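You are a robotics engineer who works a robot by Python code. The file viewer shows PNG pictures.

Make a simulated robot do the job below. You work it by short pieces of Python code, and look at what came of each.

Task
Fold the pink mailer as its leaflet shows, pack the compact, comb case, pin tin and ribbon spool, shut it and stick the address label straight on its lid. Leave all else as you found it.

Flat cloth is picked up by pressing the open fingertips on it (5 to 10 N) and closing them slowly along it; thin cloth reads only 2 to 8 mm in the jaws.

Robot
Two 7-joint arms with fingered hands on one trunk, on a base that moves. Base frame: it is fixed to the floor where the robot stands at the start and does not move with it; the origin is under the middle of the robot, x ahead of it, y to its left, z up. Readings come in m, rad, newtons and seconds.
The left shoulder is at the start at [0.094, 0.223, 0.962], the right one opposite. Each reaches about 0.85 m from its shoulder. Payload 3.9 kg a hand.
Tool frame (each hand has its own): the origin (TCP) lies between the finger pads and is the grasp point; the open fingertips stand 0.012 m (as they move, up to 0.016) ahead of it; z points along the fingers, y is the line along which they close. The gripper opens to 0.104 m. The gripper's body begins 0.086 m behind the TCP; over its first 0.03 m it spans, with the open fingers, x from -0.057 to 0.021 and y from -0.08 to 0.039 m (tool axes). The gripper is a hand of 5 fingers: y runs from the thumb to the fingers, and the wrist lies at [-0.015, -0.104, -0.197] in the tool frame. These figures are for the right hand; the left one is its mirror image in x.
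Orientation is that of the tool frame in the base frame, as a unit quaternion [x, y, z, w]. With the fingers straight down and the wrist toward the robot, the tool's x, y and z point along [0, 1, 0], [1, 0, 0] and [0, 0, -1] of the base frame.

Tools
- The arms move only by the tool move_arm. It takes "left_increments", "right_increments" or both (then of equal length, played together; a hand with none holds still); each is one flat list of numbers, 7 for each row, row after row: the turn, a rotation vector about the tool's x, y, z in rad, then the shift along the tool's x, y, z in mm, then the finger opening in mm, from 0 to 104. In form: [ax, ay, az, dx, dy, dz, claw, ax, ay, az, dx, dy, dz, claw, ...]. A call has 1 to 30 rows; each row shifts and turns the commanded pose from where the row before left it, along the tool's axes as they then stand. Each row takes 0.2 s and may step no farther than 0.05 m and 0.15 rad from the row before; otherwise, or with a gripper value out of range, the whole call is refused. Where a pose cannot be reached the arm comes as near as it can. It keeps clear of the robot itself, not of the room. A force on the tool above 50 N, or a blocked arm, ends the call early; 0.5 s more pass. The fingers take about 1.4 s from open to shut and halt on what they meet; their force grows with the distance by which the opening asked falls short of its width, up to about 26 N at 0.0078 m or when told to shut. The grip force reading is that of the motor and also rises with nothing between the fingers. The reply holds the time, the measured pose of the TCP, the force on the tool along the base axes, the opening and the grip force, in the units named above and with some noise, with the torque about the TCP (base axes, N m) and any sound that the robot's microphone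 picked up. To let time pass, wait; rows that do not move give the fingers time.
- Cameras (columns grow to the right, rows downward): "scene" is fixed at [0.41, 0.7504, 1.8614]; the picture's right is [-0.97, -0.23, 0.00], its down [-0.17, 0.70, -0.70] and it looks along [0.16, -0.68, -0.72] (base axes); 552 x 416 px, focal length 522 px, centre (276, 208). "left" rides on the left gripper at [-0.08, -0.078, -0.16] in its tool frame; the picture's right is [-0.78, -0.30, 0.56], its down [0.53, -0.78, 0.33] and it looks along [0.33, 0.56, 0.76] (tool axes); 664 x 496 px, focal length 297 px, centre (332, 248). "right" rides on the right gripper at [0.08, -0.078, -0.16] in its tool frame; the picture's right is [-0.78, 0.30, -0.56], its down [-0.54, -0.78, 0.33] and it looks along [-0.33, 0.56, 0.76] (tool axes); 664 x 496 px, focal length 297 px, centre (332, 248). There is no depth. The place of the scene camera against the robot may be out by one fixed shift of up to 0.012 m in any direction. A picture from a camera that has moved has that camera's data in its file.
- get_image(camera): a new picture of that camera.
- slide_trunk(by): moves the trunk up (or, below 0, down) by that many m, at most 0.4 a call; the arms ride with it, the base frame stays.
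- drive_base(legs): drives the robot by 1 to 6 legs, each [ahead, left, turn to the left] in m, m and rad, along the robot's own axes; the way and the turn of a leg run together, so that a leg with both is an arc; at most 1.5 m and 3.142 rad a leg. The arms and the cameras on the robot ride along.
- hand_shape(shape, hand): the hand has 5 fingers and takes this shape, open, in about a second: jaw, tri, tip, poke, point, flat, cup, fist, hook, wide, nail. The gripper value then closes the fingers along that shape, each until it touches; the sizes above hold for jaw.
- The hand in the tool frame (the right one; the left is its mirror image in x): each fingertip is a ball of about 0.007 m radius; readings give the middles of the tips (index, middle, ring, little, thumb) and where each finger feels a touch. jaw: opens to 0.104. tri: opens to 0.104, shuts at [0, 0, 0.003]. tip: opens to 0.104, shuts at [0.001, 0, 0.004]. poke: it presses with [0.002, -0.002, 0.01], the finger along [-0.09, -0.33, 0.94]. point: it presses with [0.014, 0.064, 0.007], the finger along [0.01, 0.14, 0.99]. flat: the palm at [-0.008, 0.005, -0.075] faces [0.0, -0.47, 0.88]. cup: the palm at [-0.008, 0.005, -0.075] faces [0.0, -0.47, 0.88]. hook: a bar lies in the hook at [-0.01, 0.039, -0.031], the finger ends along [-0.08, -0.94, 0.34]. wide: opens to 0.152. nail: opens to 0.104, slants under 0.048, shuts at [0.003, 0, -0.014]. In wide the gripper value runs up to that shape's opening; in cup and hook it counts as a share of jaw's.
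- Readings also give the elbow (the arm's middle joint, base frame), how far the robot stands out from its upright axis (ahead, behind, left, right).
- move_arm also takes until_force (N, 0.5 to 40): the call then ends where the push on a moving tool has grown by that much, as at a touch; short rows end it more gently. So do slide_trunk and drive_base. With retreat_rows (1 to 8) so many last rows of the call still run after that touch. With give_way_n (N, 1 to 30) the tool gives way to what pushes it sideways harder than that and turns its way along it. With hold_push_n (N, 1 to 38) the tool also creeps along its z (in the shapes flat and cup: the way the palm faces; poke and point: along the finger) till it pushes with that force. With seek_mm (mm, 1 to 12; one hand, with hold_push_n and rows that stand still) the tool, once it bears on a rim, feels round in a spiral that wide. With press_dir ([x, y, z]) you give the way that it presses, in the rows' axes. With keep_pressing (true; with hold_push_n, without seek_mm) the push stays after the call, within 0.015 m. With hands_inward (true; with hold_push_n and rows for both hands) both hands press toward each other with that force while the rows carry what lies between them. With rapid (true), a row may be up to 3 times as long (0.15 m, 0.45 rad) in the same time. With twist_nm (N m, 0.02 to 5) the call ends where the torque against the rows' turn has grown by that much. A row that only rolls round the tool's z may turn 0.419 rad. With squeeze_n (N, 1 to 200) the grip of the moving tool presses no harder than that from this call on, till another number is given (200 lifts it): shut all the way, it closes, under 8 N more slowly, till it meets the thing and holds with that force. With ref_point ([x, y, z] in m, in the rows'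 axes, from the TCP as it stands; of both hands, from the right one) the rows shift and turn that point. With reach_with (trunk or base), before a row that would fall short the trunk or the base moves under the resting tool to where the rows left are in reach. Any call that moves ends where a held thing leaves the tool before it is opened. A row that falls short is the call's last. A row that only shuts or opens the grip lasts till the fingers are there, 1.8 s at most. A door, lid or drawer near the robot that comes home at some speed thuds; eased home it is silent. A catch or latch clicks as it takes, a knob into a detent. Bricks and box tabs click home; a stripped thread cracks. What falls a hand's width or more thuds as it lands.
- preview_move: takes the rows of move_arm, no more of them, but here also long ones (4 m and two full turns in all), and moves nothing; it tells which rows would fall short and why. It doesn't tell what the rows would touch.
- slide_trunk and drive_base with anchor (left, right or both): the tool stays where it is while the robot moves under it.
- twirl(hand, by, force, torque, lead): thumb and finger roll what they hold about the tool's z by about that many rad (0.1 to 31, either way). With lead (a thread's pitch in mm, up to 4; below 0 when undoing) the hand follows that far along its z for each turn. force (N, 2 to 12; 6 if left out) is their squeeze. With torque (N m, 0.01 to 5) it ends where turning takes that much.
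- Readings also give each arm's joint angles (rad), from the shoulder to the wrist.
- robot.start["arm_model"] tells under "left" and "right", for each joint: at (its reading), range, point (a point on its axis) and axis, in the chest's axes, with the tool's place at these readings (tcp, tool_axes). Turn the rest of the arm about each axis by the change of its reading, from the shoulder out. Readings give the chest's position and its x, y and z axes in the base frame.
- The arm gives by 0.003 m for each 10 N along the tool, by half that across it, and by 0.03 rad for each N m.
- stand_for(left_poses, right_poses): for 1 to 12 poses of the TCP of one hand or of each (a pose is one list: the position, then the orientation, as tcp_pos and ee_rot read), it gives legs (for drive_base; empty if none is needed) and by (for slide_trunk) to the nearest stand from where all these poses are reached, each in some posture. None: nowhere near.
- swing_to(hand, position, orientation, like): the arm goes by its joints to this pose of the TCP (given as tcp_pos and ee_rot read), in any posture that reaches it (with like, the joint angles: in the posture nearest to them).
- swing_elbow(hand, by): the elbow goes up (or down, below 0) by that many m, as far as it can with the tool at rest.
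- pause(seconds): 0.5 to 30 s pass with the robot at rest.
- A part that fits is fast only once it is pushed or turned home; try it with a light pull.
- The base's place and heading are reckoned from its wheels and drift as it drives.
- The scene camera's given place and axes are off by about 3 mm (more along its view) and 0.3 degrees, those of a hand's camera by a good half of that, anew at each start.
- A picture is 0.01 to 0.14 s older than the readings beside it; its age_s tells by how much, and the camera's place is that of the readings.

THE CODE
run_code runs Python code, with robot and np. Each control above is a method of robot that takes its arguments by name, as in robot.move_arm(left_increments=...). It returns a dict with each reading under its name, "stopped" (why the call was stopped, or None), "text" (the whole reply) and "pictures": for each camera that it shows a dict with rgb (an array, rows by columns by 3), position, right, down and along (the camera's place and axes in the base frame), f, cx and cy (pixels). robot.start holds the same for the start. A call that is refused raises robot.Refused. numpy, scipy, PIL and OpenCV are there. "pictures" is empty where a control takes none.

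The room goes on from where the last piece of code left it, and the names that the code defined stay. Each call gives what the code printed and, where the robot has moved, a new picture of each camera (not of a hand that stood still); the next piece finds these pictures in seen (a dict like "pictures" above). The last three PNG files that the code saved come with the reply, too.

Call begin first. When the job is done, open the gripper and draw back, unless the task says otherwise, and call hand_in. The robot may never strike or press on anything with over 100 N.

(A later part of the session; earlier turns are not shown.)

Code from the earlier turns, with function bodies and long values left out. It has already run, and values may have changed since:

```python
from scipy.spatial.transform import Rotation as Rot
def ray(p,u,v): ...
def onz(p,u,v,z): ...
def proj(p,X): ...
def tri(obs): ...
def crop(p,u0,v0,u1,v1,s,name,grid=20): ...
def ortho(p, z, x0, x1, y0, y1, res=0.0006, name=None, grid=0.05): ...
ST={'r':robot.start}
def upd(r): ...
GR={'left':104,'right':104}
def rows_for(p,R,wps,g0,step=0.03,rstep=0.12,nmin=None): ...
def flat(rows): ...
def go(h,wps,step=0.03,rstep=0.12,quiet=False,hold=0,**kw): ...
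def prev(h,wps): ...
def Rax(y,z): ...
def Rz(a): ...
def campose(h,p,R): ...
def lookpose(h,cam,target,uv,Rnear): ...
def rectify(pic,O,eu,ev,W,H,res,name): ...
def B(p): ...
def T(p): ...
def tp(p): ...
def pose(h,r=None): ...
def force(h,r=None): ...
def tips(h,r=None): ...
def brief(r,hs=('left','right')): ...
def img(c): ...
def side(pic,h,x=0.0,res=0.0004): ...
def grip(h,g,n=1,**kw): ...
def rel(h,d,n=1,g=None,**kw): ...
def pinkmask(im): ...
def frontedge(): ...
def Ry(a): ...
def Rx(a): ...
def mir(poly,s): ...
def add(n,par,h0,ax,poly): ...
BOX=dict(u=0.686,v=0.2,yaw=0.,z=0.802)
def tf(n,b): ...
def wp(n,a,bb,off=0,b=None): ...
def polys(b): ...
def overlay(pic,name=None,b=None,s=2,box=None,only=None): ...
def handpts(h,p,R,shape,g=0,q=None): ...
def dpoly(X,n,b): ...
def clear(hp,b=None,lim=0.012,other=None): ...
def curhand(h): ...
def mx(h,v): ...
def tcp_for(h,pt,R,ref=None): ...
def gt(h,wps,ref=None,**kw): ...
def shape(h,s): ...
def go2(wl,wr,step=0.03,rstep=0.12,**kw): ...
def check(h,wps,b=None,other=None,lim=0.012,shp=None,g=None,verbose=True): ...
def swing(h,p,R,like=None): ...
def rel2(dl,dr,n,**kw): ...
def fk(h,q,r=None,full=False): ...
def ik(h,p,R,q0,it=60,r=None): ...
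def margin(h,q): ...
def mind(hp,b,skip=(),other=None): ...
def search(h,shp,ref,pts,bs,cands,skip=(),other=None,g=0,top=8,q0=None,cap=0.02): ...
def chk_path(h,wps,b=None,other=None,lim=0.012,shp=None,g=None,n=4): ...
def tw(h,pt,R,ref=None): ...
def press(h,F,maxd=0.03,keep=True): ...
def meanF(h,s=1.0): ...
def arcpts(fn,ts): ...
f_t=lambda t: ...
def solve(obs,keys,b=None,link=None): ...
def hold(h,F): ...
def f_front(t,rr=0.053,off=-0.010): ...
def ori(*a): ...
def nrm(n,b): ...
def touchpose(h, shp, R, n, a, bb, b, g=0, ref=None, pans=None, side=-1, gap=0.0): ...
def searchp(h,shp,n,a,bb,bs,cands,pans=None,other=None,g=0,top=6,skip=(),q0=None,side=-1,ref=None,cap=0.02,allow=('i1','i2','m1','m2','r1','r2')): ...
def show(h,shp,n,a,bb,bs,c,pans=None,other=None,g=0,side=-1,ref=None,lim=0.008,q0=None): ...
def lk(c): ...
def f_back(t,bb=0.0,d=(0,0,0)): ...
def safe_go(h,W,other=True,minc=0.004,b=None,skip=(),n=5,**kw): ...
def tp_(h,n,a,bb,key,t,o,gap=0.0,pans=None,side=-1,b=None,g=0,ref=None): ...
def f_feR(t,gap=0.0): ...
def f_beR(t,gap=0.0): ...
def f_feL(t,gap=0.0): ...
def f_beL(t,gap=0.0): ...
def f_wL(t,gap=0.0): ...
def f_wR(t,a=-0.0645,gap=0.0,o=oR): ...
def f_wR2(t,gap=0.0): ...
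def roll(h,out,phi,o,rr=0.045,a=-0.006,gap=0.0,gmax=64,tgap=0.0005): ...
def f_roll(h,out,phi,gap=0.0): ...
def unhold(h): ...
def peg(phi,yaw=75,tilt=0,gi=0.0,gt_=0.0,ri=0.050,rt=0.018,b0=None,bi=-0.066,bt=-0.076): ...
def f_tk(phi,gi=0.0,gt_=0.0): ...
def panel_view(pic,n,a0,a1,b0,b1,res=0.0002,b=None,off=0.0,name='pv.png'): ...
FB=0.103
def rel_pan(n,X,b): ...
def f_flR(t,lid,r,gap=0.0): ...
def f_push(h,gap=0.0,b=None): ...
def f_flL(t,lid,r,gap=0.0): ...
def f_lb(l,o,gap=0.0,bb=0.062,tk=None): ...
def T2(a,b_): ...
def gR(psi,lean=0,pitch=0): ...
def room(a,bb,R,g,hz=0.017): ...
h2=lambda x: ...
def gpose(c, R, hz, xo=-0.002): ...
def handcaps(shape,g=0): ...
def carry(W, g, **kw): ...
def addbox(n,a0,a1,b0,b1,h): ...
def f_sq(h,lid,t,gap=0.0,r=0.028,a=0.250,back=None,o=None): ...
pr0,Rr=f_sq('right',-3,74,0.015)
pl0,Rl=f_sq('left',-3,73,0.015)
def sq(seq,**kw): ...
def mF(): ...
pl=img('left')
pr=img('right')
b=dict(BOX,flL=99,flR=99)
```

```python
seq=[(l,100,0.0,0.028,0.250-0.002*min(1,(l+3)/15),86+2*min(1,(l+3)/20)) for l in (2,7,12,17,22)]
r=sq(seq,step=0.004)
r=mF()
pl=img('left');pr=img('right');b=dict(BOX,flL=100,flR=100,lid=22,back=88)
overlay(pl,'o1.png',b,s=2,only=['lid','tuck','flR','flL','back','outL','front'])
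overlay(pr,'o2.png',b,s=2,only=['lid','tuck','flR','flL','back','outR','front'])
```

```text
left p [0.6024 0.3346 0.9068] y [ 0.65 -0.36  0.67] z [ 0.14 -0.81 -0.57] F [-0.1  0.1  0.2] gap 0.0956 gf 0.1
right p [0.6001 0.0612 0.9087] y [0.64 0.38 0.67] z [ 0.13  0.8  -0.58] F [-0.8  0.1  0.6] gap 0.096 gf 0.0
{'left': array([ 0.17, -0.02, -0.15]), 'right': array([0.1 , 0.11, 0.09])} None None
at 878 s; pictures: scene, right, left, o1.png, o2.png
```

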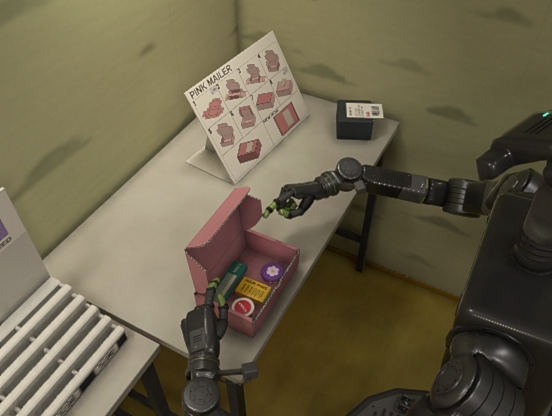

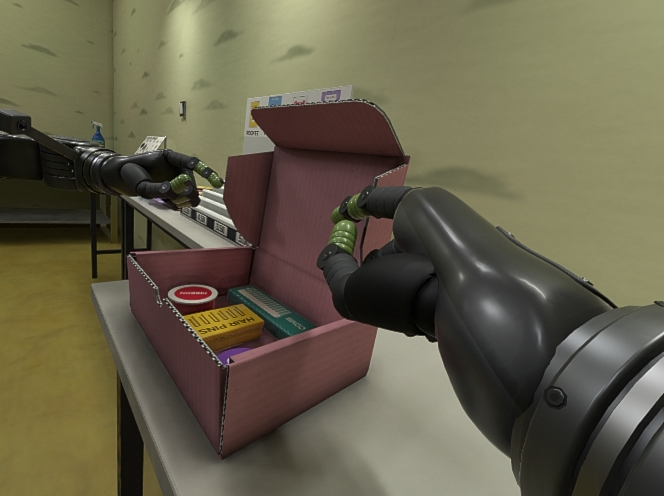

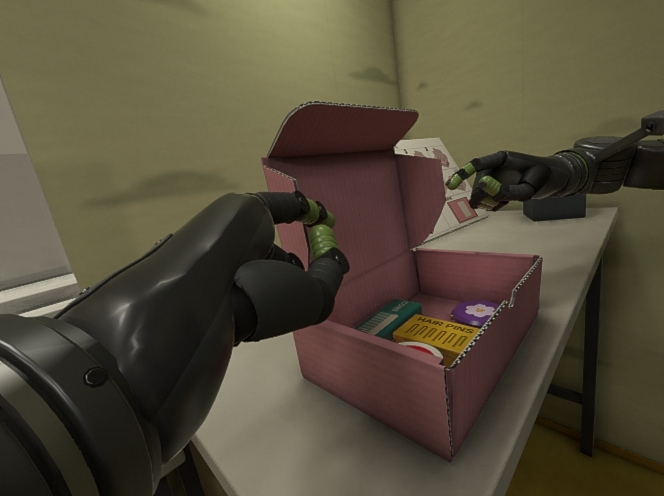

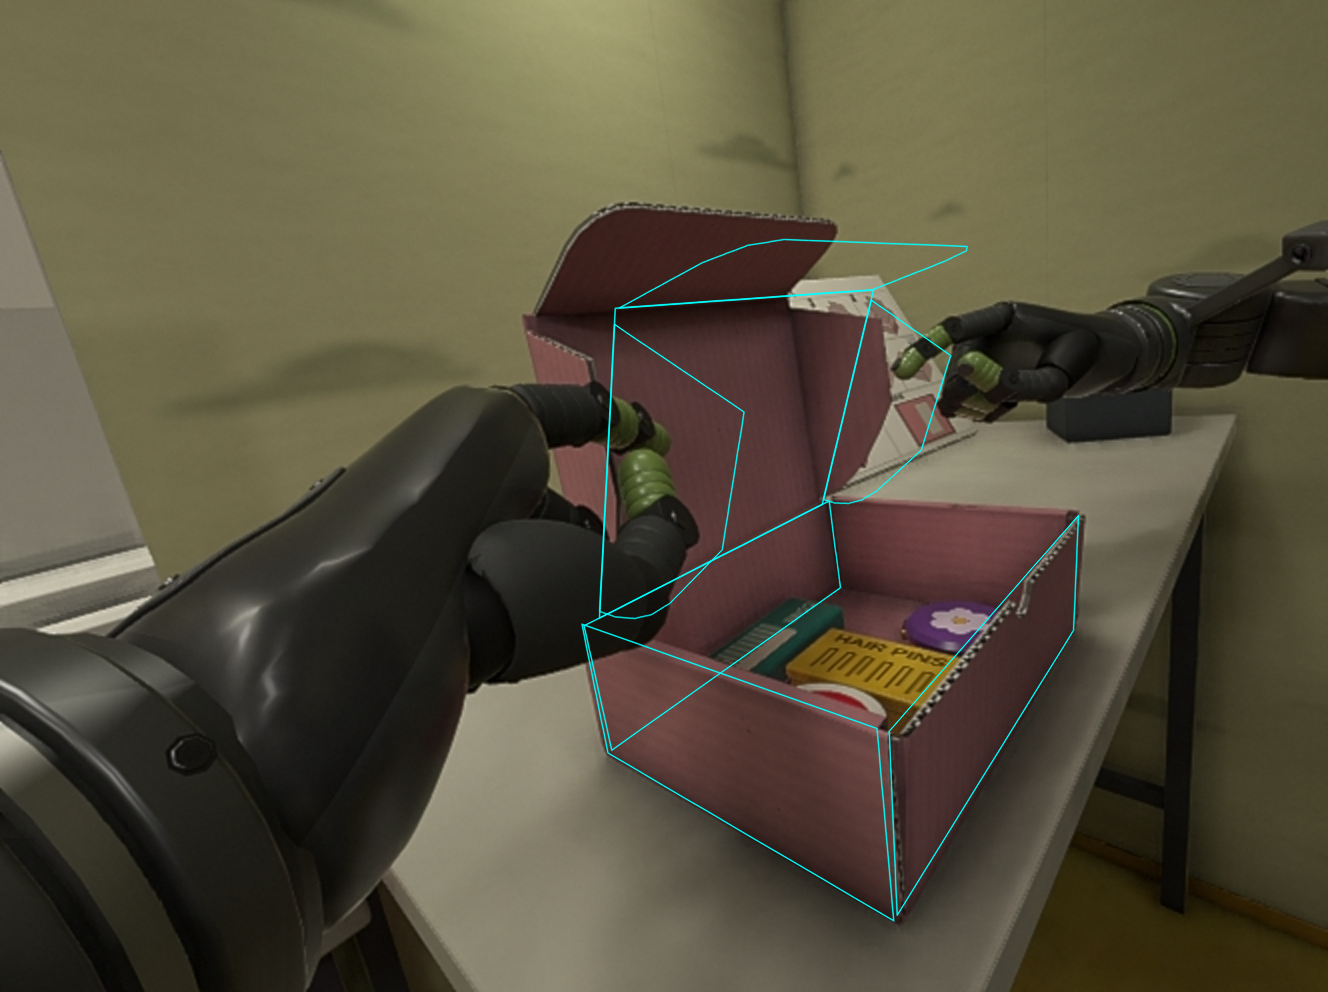

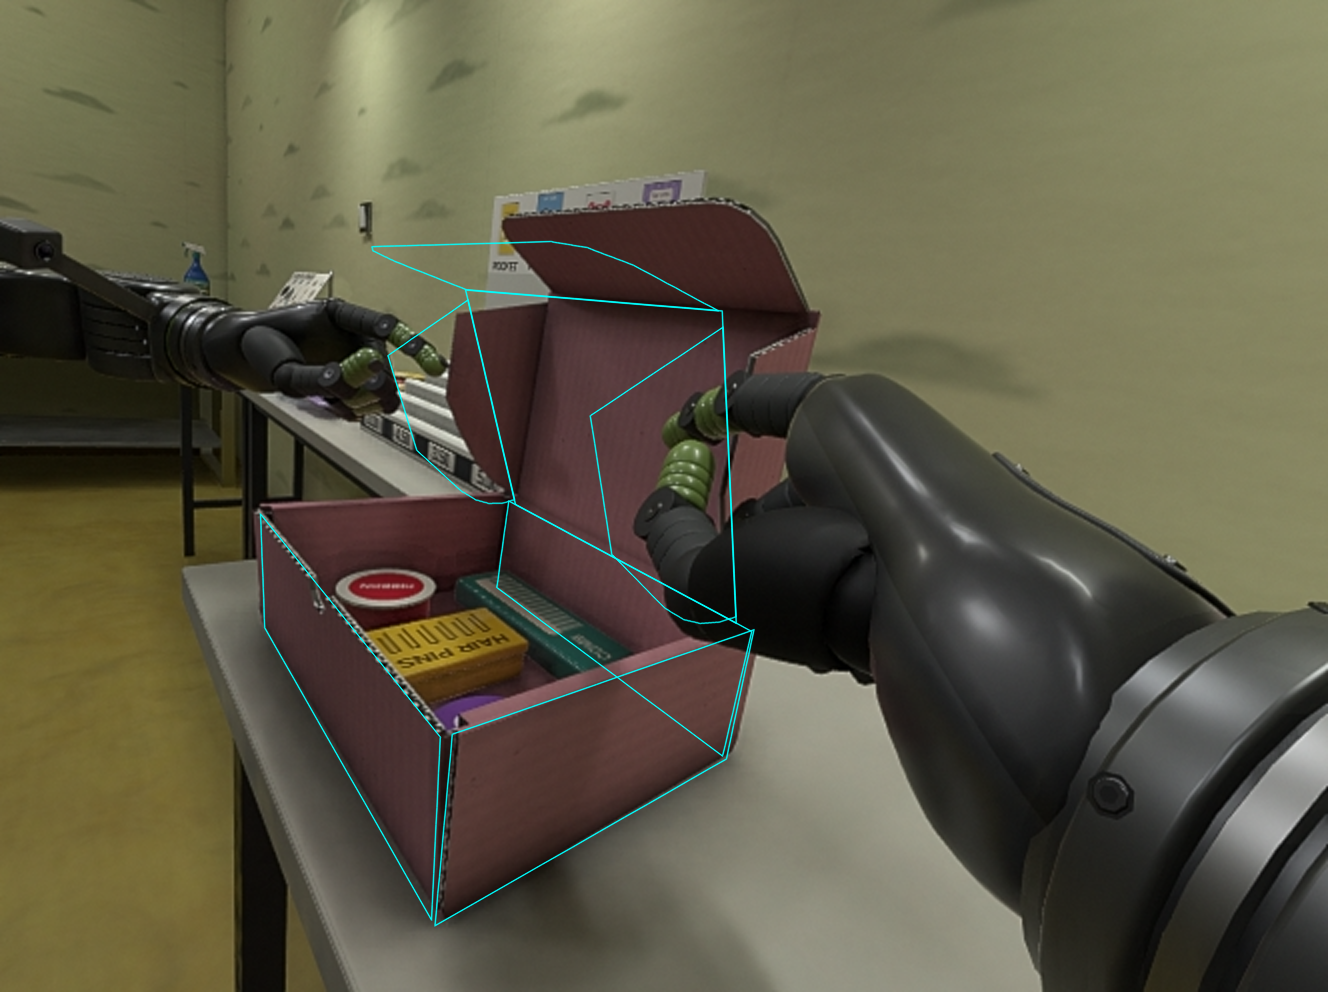

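```python
pl,Rl=pose('left');pr,Rr=pose('right')
go2([(pl+np.array([-0.015,0.06,0.01]),Rl)],[(pr+np.array([-0.015,-0.06,0.01]),Rr)],step=0.015)
BOX.update(lid=0)
def f_cg(h,lid,t,gi=0.0,gt_=0.0,ai=0.256,tilt=10,yaw=10,ri=0.020,rt=0.027,back=None,b0=None):
    s=1 if h=='left' else -1;n='flL' if s>0 else 'flR'
    b=dict(b0 or BOX,lid=lid);b[n]=t
    if back: b['back']=back
    Rl_=tf('lid',b)[0]
    zd=Rl_@np.array([-np.cos(np.radians(tilt))*np.cos(np.radians(yaw)),-s*np.sin(np.radians(yaw)),-np.sin(np.radians(tilt))*np.cos(np.radians(yaw))])
    oi=-0.0085;ot=-0.0095;xi=0.009
    for it in range(12):
        Pi=wp('lid',ai,s*(FB-ri),oi,b);Pt=wp(n,ai,s*(FB+rt),ot,b)
        d=Pi-Pt;d=d-zd*(d@zd);D=np.linalg.norm(d);Dy=np.sqrt(max(D*D-xi**2,1e-6));g=max(0,Dy*1000-14)
        y=d/D;x=np.cross(y,zd);R=Rot.from_matrix(np.array([x,y,zd]).T)*Rot.from_rotvec([0,0,-s*np.arctan2(xi,Dy)])
        p=(Pi+Pt)/2-R.apply([-s*xi/2,0,0.0035])
        hp=handpts(h,p,R,'tri',g);fi=np.array([m[0] in 'im' and m[-1].isdigit() for m in hp[0]]);th=np.array([m[0]=='t' for m in hp[0]])
        di=(dpoly(hp[1][fi],'lid',b)-hp[2][fi]).min()-gi;dt=(dpoly(hp[1][th],n,b)-hp[2][th]).min()-gt_
        oi+=di*0.9;ot+=dt*0.9
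        if abs(di)<2e-4 and abs(dt)<2e-4: break
    return (p,R,g),b
for tilt,yaw in ((0,10),(10,10),(15,20),(10,25)):
  for h in ('right',):
    q=np.array([1.1,0.7,-1.0,1.8,1.2,-1.1,0]);out_=[]
    for lid,t in ((0,72),(0,98),(25,98),(50,98),(64,98)):
        (p,R,g),b=f_cg(h,lid,t,tilt=tilt,yaw=yaw);q,e=ik(h,p,R,q,it=100);n='flL' if h=='left' else 'flR'
        m=mind(handpts(h,p,R,'tri',g,q),b,[(n,['t2']),('lid',['i2'])])
        out_.append((round(g),round(float(e),3),round(float(margin(h,q)),2),round(m[0]*1000),m[1]))
    print(tilt,yaw,h,out_,q.round(2))
```

```text
left p [0.5856 0.394  0.9181] y [ 0.65 -0.36  0.67] z [ 0.14 -0.8  -0.58] F [-0.7  0.  -0.9] gap 0.0956 gf 0.0
right p [0.5841 0.0032 0.9161] y [0.64 0.37 0.67] z [ 0.14  0.8  -0.58] F [0.2 0.4 0.3] gap 0.096 gf 0.2
0 10 right [(33, 0.0, 0.77, 3, 'flR/t1'), (29, 0.0, 0.75, 4, 'flR/t1'), (30, 0.0, 0.59, 4, 'tuck/t0'), (29, 0.0, 0.37, 4, 'flR/t1'), (29, 0.0, 0.42, 4, 'flR/t1')] [ 0.39  0.71 -0.84  2.09 -0.82 -0.58  1.2 ]
10 10 right [(33, 0.0, 0.9, 2, 'flR/t1'), (29, 0.0, 0.84, 3, 'lid/i1'), (29, 0.0, 0.51, 3, 'lid/i1'), (29, 0.0, 0.4, 3, 'lid/i1'), (29, 0.0, 0.51, 3, 'lid/i1')] [ 0.14  0.48 -0.54  2.   -1.34 -0.28  1.41]
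15 20 right [(32, 0.0, 1.02, 0, 'lid/i1'), (29, 0.0, 0.91, 2, 'lid/i1'), (29, 0.0, 0.52, 2, 'lid/i1'), (29, 0.0, 0.49, 2, 'lid/i1'), (29, 0.0, 0.63, 2, 'lid/i1')] [ 0.04  0.26 -0.24  1.88 -0.64  0.26  0.68]
10 25 right [(32, 0.0, 1.0, 2, 'lid/i1'), (29, 0.0, 0.98, 3, 'lid/i1'), (29, 0.0, 0.57, 3, 'lid/i1'), (29, 0.0, 0.5, 3, 'lid/i1'), (29, 0.0, 0.62, 3, 'lid/i1')] [ 0.11  0.43 -0.36  1.9  -0.35  0.18  0.62]
at 880 s; pictures: scene, right, left
```

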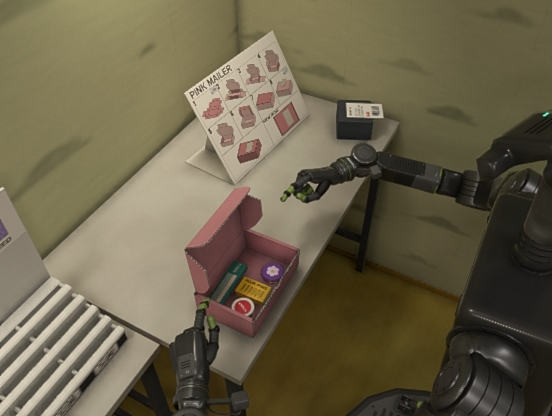

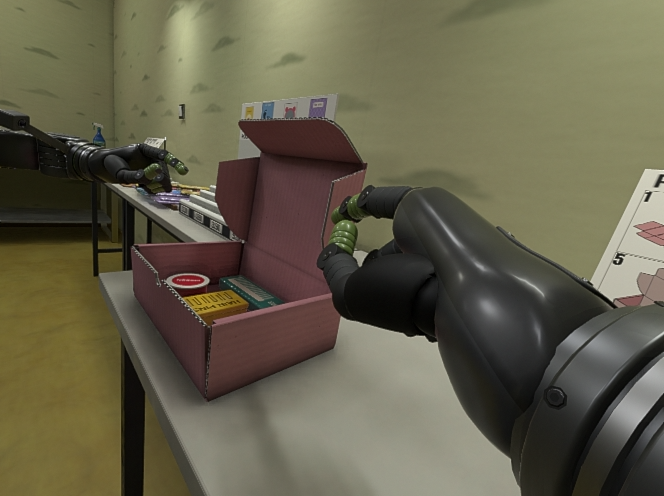

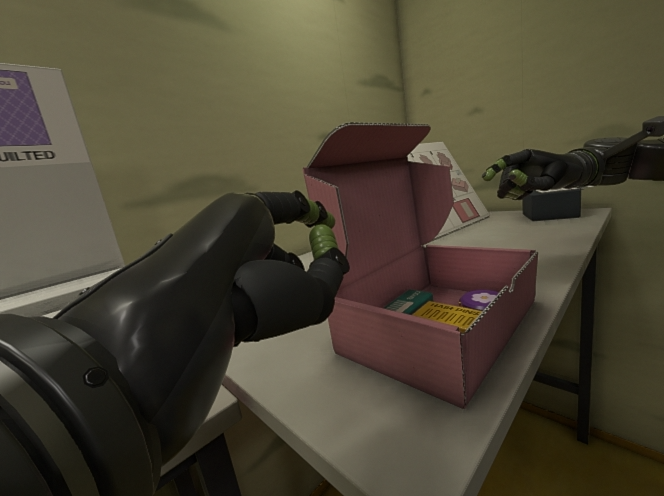

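```python
def cg(h,lid,t,gi=0.0,gt_=0.0,ai=0.256,back=None): return f_cg(h,lid,t,gi,gt_,ai,np.interp(lid,[0,58],[8,-15]),20,back=back)
qs={}
for h in ('right','left'):
    q=np.array([1.1,0.7,-1.0,1.8,1.2,-1.1,0]);out_=[];oh='left' if h=='right' else 'right'
    for lid,t,gp in ((0,71,0.007),(0,98,0),(25,98,0),(45,98,0),(60,98,0)):
        (p,R,g),b=cg(h,lid,t,gp,gp);q,e=ik(h,p,R,q,it=100);n='flL' if h=='left' else 'flR'
        (p2,R2,g2),_=cg(oh,lid,t,gp,gp)
        m=mind(handpts(h,p,R,'tri',g,q),b,[(n,['t2','t1']),('lid',['i2','i1'])],handpts(oh,p2,R2,'tri',g2))
        out_.append((round(g),round(float(e),3),round(float(margin(h,q)),2),round(m[0]*1000),m[1]))
        if gp: qs[h]=q.copy()
    print(h,out_,qs[h].round(2),q.round(2))
ups={}
for h,s in (('right',-1),('left',1)):
    (p,R,g),b=cg(h,0,71,0.008,0.008);up=p-R.apply([0,0,1])*0.06+np.array([0,s*0.01,0]);ups[h]=(up,R,g)
    pc,Rc=pose(h)
    safe_go(h,[(pc+np.array([0.0,s*0.01,0.08]),Rc),(up+np.array([-0.02,s*0.06,0]),R)],step=0.03)
    shape(h,'tri');grip(h,g+6,5)
    print(ST['r'][h+'_joint angles'])
```

```text
right [(40, 0.0, 0.97, 10, 'tuck/i1'), (29, 0.0, 0.96, 5, 'tuck/i1'), (29, 0.0, 0.63, 7, 'lid/m2'), (29, 0.0, 0.46, 6, 'lid/m2'), (29, 0.0, 0.42, 6, 'lid/m2')] [ 1.22  0.57 -0.86  1.34  1.43 -1.03 -0.12] [ 0.57  0.82 -0.8   2.1   0.08 -0.51  0.8 ]
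left [(40, 0.0, 0.98, 10, 'tuck/i1'), (29, 0.0, 0.96, 5, 'tuck/i1'), (29, 0.0, 0.63, 7, 'lid/m2'), (29, 0.0, 0.45, 6, 'lid/m2'), (29, 0.0, 0.41, 6, 'lid/m2')] [ 1.22  0.58 -0.86  1.34  1.44 -1.03 -0.13] [ 0.56  0.84 -0.79  2.1   0.09 -0.5   0.79]
right p [ 0.6868 -0.0068  1.044 ] y [0.75 0.61 0.27] z [ 0.07  0.34 -0.94] F [ 0.5  0.4 -0.1] gap 0.096 gf 0.0
[1.285, 0.766, -0.801, 1.374, 1.62, -1.157, -0.213]
left p [0.6864 0.3988 1.0408] y [ 0.74 -0.62  0.27] z [ 0.06 -0.34 -0.94] F [-0.7  0.2  0.5] gap 0.0956 gf 0.0
[1.396, 0.838, -1.005, 1.379, 1.756, -1.061, -0.234]
at 891 s; pictures: scene, right, left
```

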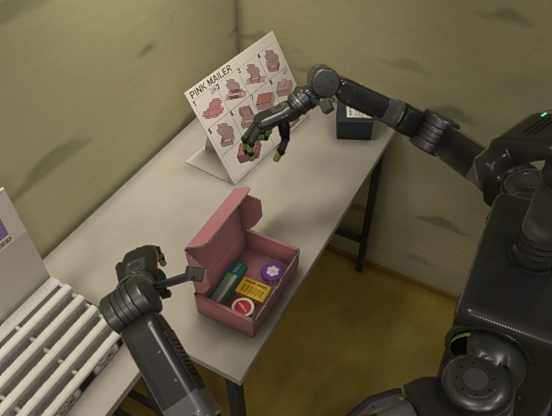

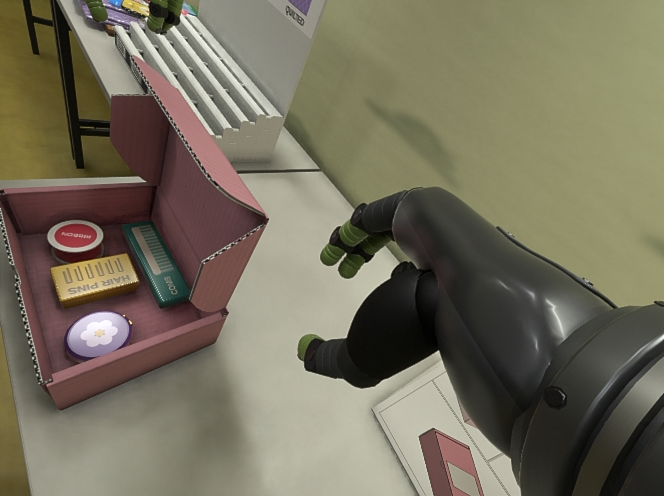

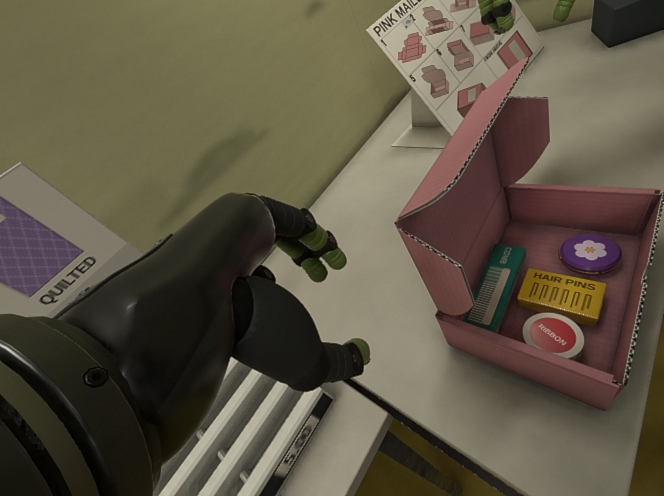

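```python
r=upd(robot.move_arm(left_increments=[0]*6+[GR['left']]+[0]*6+[GR['left']],right_increments=[0]*6+[GR['right']]+[0]*6+[GR['right']]));brief(r);print(GR)
pl=img('left');pr=img('right')
obs=[(pr,'lid',0.29,-0.105,267.5,219),(pr,'flR',0.265,-0.163,202,263),(pr,'flR',0.208,-0.163,189,301),(pr,'base',-0.074,-0.115,58,409),(pr,'base',0.074,-0.115,216,343),
(pl,'lid',0.29,0.105,396,222),(pl,'flL',0.265,0.163,461,268),(pl,'flL',0.208,0.163,475,305),(pl,'base',-0.074,0.115,607,409),(pl,'base',0.074,0.115,449,344)]
b=solve(obs,['lid','flR','flL','u','v','yaw'])
overlay(pl,'o1.png',b,s=2,only=['lid','tuck','flR','flL','back','outL','front'])
overlay(pr,'o2.png',b,s=2,only=['lid','tuck','flR','flL','back','outR','front'])
```

```text
left p [0.6864 0.399  1.0406] y [ 0.74 -0.62  0.27] z [ 0.06 -0.34 -0.94] F [0.9 0.  0.7] gap 0.0473 gf 0.0
right p [ 0.6872 -0.0071  1.0438] y [0.75 0.61 0.28] z [ 0.07  0.34 -0.94] F [0.  0.  0.4] gap 0.0468 gf 0.1
   left_mean force: [-0.07, 0.08, -0.14] | right_mean force: [0.08, 0.13, -0.32]
{'left': np.float64(47.630570915443364), 'right': np.float64(47.630570915443386)}
{'lid': 0.8036, 'flR': 74.3745, 'flL': 72.2513, 'u': 0.6207, 'v': 0.1978, 'yaw': 1.0922} res [-1.5 -1.   0.1 -0.8 -0.8  1.6  2.9  1.9 -3.8 -0.4 -0.8 -0.6 -0.4 -1.8 -0.2  1.4 -1.4 -0.7  1.8  1.5]
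at 891 s; pictures: scene, o1.png, o2.png
```

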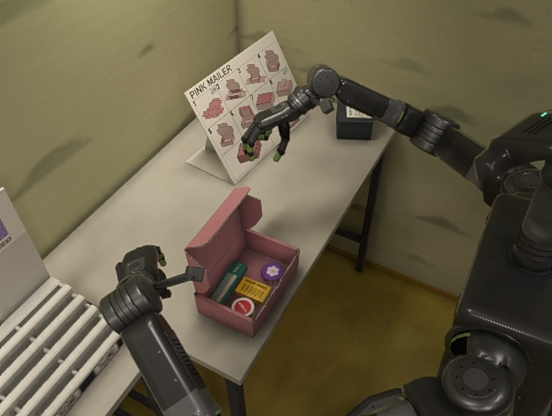

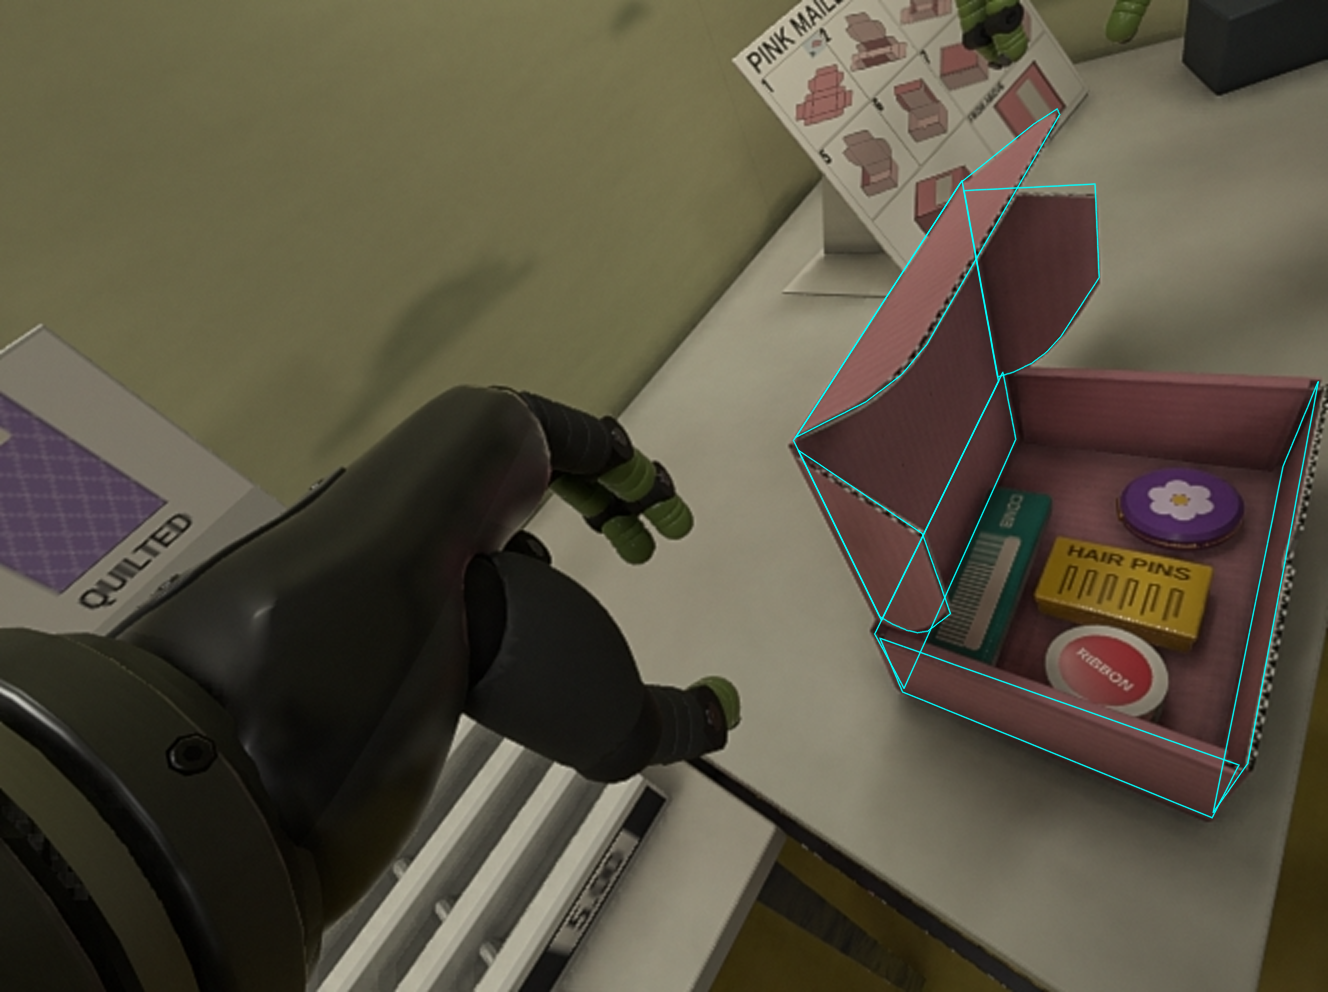

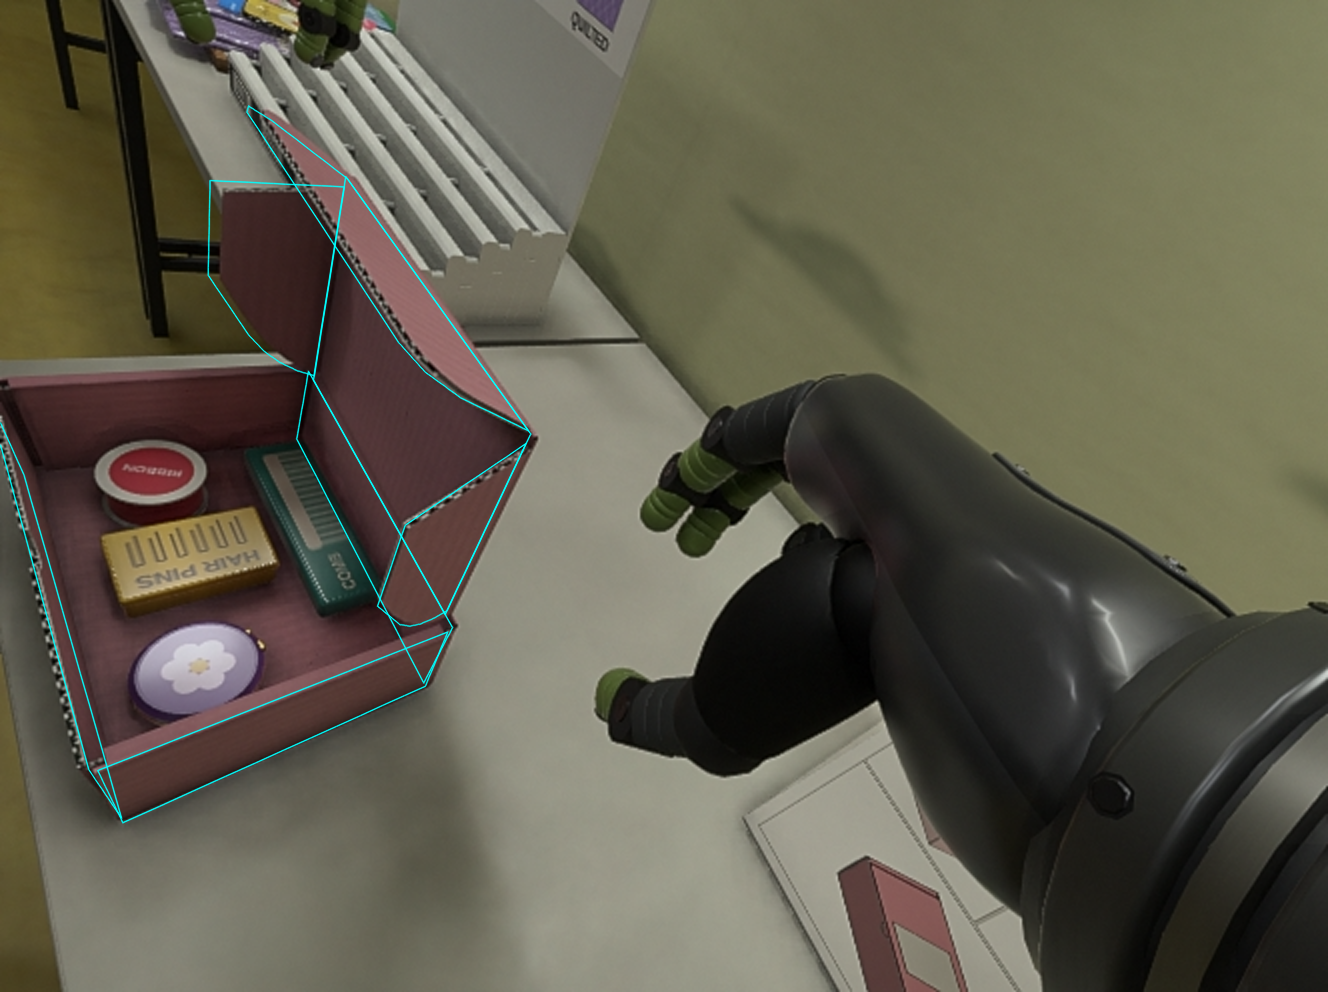

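```python
BOX.update(lid=0.8,flR=73,flL=72,u=0.6207,v=0.1978,yaw=0.3)
for h,s in (('right',-1),('left',1)):
    (p,R,g),b=cg(h,0.8,72,0.007,0.007);up=p-R.apply([0,0,1])*0.05+np.array([0,s*0.008,0])
    safe_go(h,[(up,R,g),(p,R,g)],step=0.012,minc=0.003)
def cg2(seq,**kw): return go2([cg('left',*s)[0] for s in seq],[cg('right',*s)[0] for s in seq],**kw)
r=cg2([(0.8,74,0.001),(1.5,86),(2,98)],step=0.003)
r=mF()
pl=img('left');pr=img('right');b=dict(BOX,flL=98,flR=98,lid=2)
overlay(pl,'o1.png',b,s=2,only=['lid','tuck','flR','flL','back','outL','front'])
overlay(pr,'o2.png',b,s=2,only=['lid','tuck','flR','flL','back','outR','front'])
```

```text
right p [0.7061 0.0909 0.9861] y [0.75 0.61 0.28] z [ 0.07  0.34 -0.94] F [-0.1 -0.3  0.7] gap 0.0405 gf 0.0
left p [0.707  0.3088 0.9853] y [ 0.75 -0.6   0.28] z [ 0.08 -0.34 -0.94] F [-0.2 -0.1  0.4] gap 0.0408 gf 0.1
left p [0.6956 0.3004 0.9879] y [ 0.92 -0.34  0.2 ] z [ 0.08 -0.34 -0.94] F [-0.8  2.2  0.4] gap 0.0281 gf 0.0
right p [0.6973 0.0946 0.9859] y [0.91 0.36 0.22] z [ 0.09  0.34 -0.93] F [ 1.1 -1.2  0.2] gap 0.0291 gf 0.0
   left_touch: [-, -, -, -, [-0.0038, -0.0215, 0.0045]] | right_touch: [-, -, -, -, [0.0044, -0.0186, 0.0051]]
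{'left': array([-0.26,  2.04, -0.55]), 'right': array([ 0.79, -1.82,  0.56])} [None, None, None, None, [-0.0049, -0.0194, 0.0052]] [None, None, None, None, [0.005, -0.0208, 0.0046]]
at 900 s; pictures: scene, right, left, o1.png, o2.png
```

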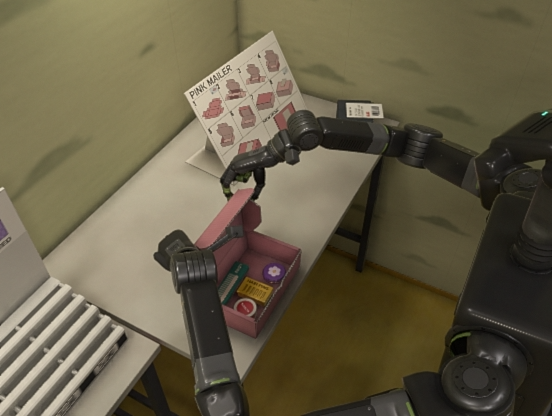

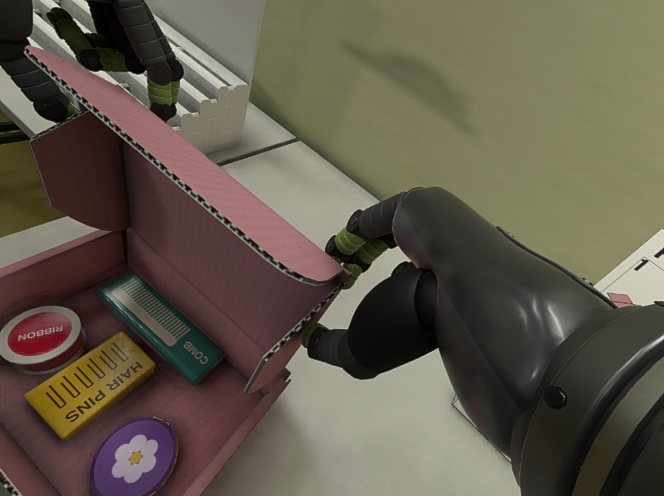

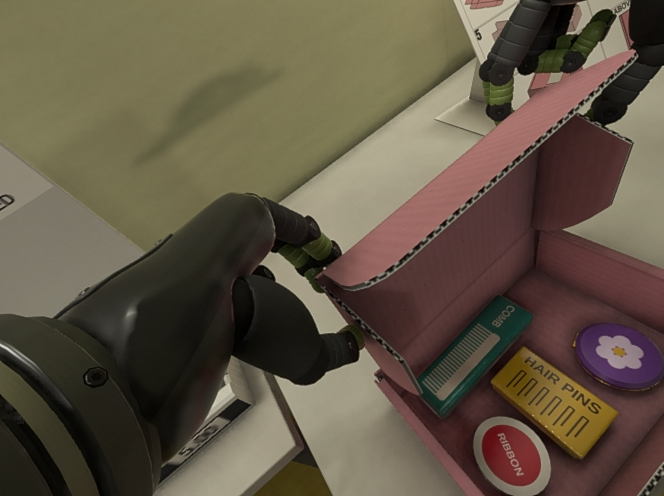

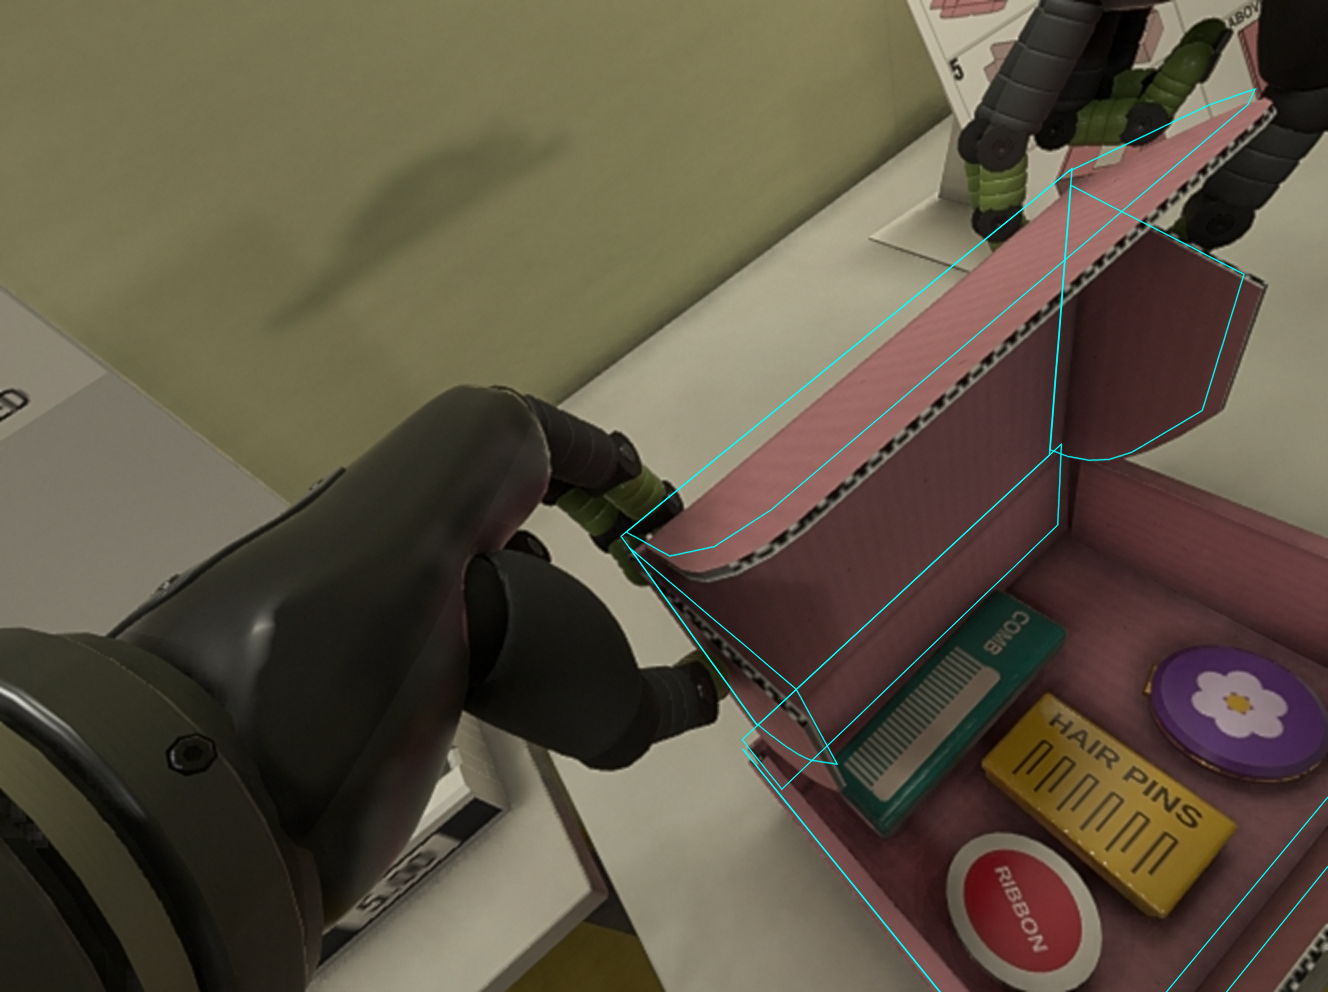

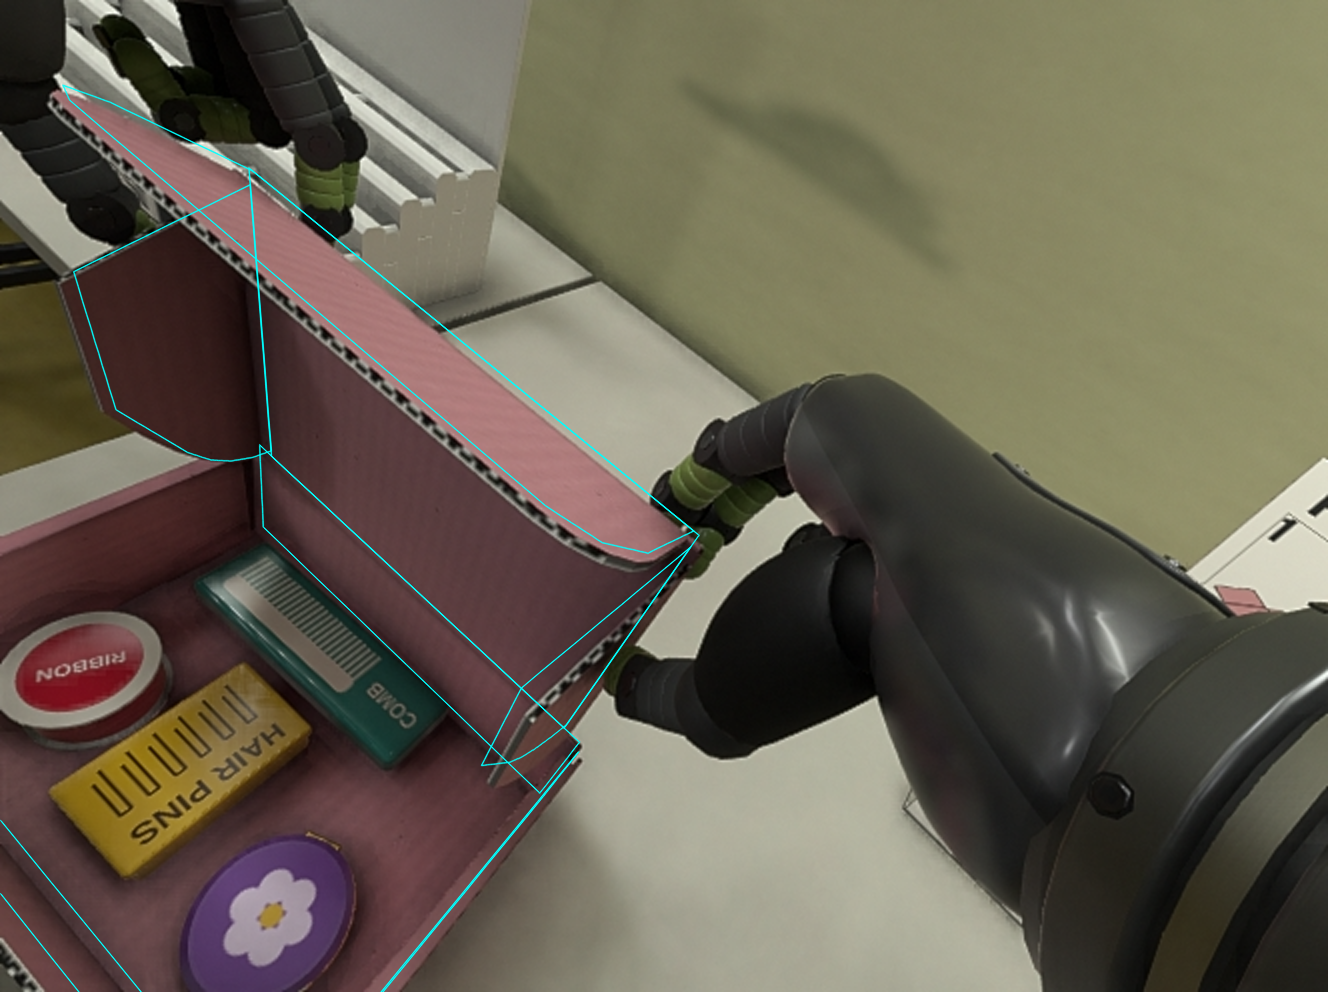

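```python
obs=[(pr,'lid',0.29,-0.105,349,271),(pr,'flR',0.265,-0.163,266,358),(pr,'flR',0.208,-0.163,246,391),(pr,'flL',0.265,0.163,30,139),(pr,'flL',0.208,0.163,52,204),(pr,'back',0.142,-0.112,290,377),
(pl,'lid',0.29,0.105,319,275),(pl,'flL',0.265,0.163,402,360),(pl,'flL',0.208,0.163,422,394),(pl,'flR',0.265,-0.163,633,142),(pl,'flR',0.208,-0.163,612,203),(pl,'back',0.142,0.112,377,376)]
b=solve(obs,['lid','flR','flL','u','v','yaw'],b)
print(rel_pan('flR',tips('right')[4],b),rel_pan('flL',tips('left')[4],b),rel_pan('lid',tips('right')[0],b),rel_pan('lid',tips('left')[0],b))
```

```text
{'lid': 3.1823, 'flR': 94.528, 'flL': 93.9021, 'u': 0.6189, 'v': 0.1953, 'yaw': 0.9391} res [ 1.6  3.1 -2.9 -0.6 -2.4  1.4 -7.2 -1.9 -3.5  2.2 -0.3 -5.1 -4.6 -1.6  1.2 -4.1 -0.3 -3.6  1.  -7.8 -3.  -0.5 -2.7 -5.7]
[ 0.2499 -0.1283 -0.0083] [ 0.251   0.1261 -0.0094] [ 0.2618 -0.0847 -0.013 ] [ 0.2623  0.0873 -0.0134]
at 900 s; pictures: none, as the robot has not moved
```

```python
BOX.update(u=0.619,v=0.197)
seq=[(l,102,0,0,0.256-0.003*min(1,l/20),86+2*min(1,l/20)) for l in (5,10,15,20,24)]
r=cg2(seq,step=0.004,rstep=0.04)
r=mF()
pl=img('left');pr=img('right');b=dict(BOX,flL=99,flR=99,lid=24,back=88)
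overlay(pl,'o1.png',b,s=2,only=['lid','tuck','flR','flL','back','inL','front'])
overlay(pr,'o2.png',b,s=2,only=['lid','tuck','flR','flL','back','inR','front'])
```

```text
left p [0.644  0.2967 0.973 ] y [ 0.84 -0.32  0.44] z [ 0.33 -0.34 -0.88] F [-0.2  1.5  2.5] gap 0.0296 gf 0.1
right p [0.6457 0.096  0.9732] y [0.84 0.33 0.43] z [ 0.32  0.34 -0.88] F [ 1.4 -1.   0.7] gap 0.0254 gf 3.3
   left_touch: [[-0.0113, 0.0176, 0.0032], -, -, -, [-0.0057, -0.0198, 0.0056]] | right_touch: [[0.0095, 0.0157, 0.003], -, -, -, [0.0036, -0.0112, 0.0032]]
{'left': array([-0.34,  1.28,  1.06]), 'right': array([ 0.8 , -1.43,  1.61])} [[-0.0107, 0.0141, 0.0039], None, None, None, [-0.0056, -0.0202, 0.006]] [[0.0105, 0.015, 0.0044], None, None, None, [0.0036, -0.0142, 0.0043]]
at 904 s; pictures: scene, right, left, o1.png, o2.png
```

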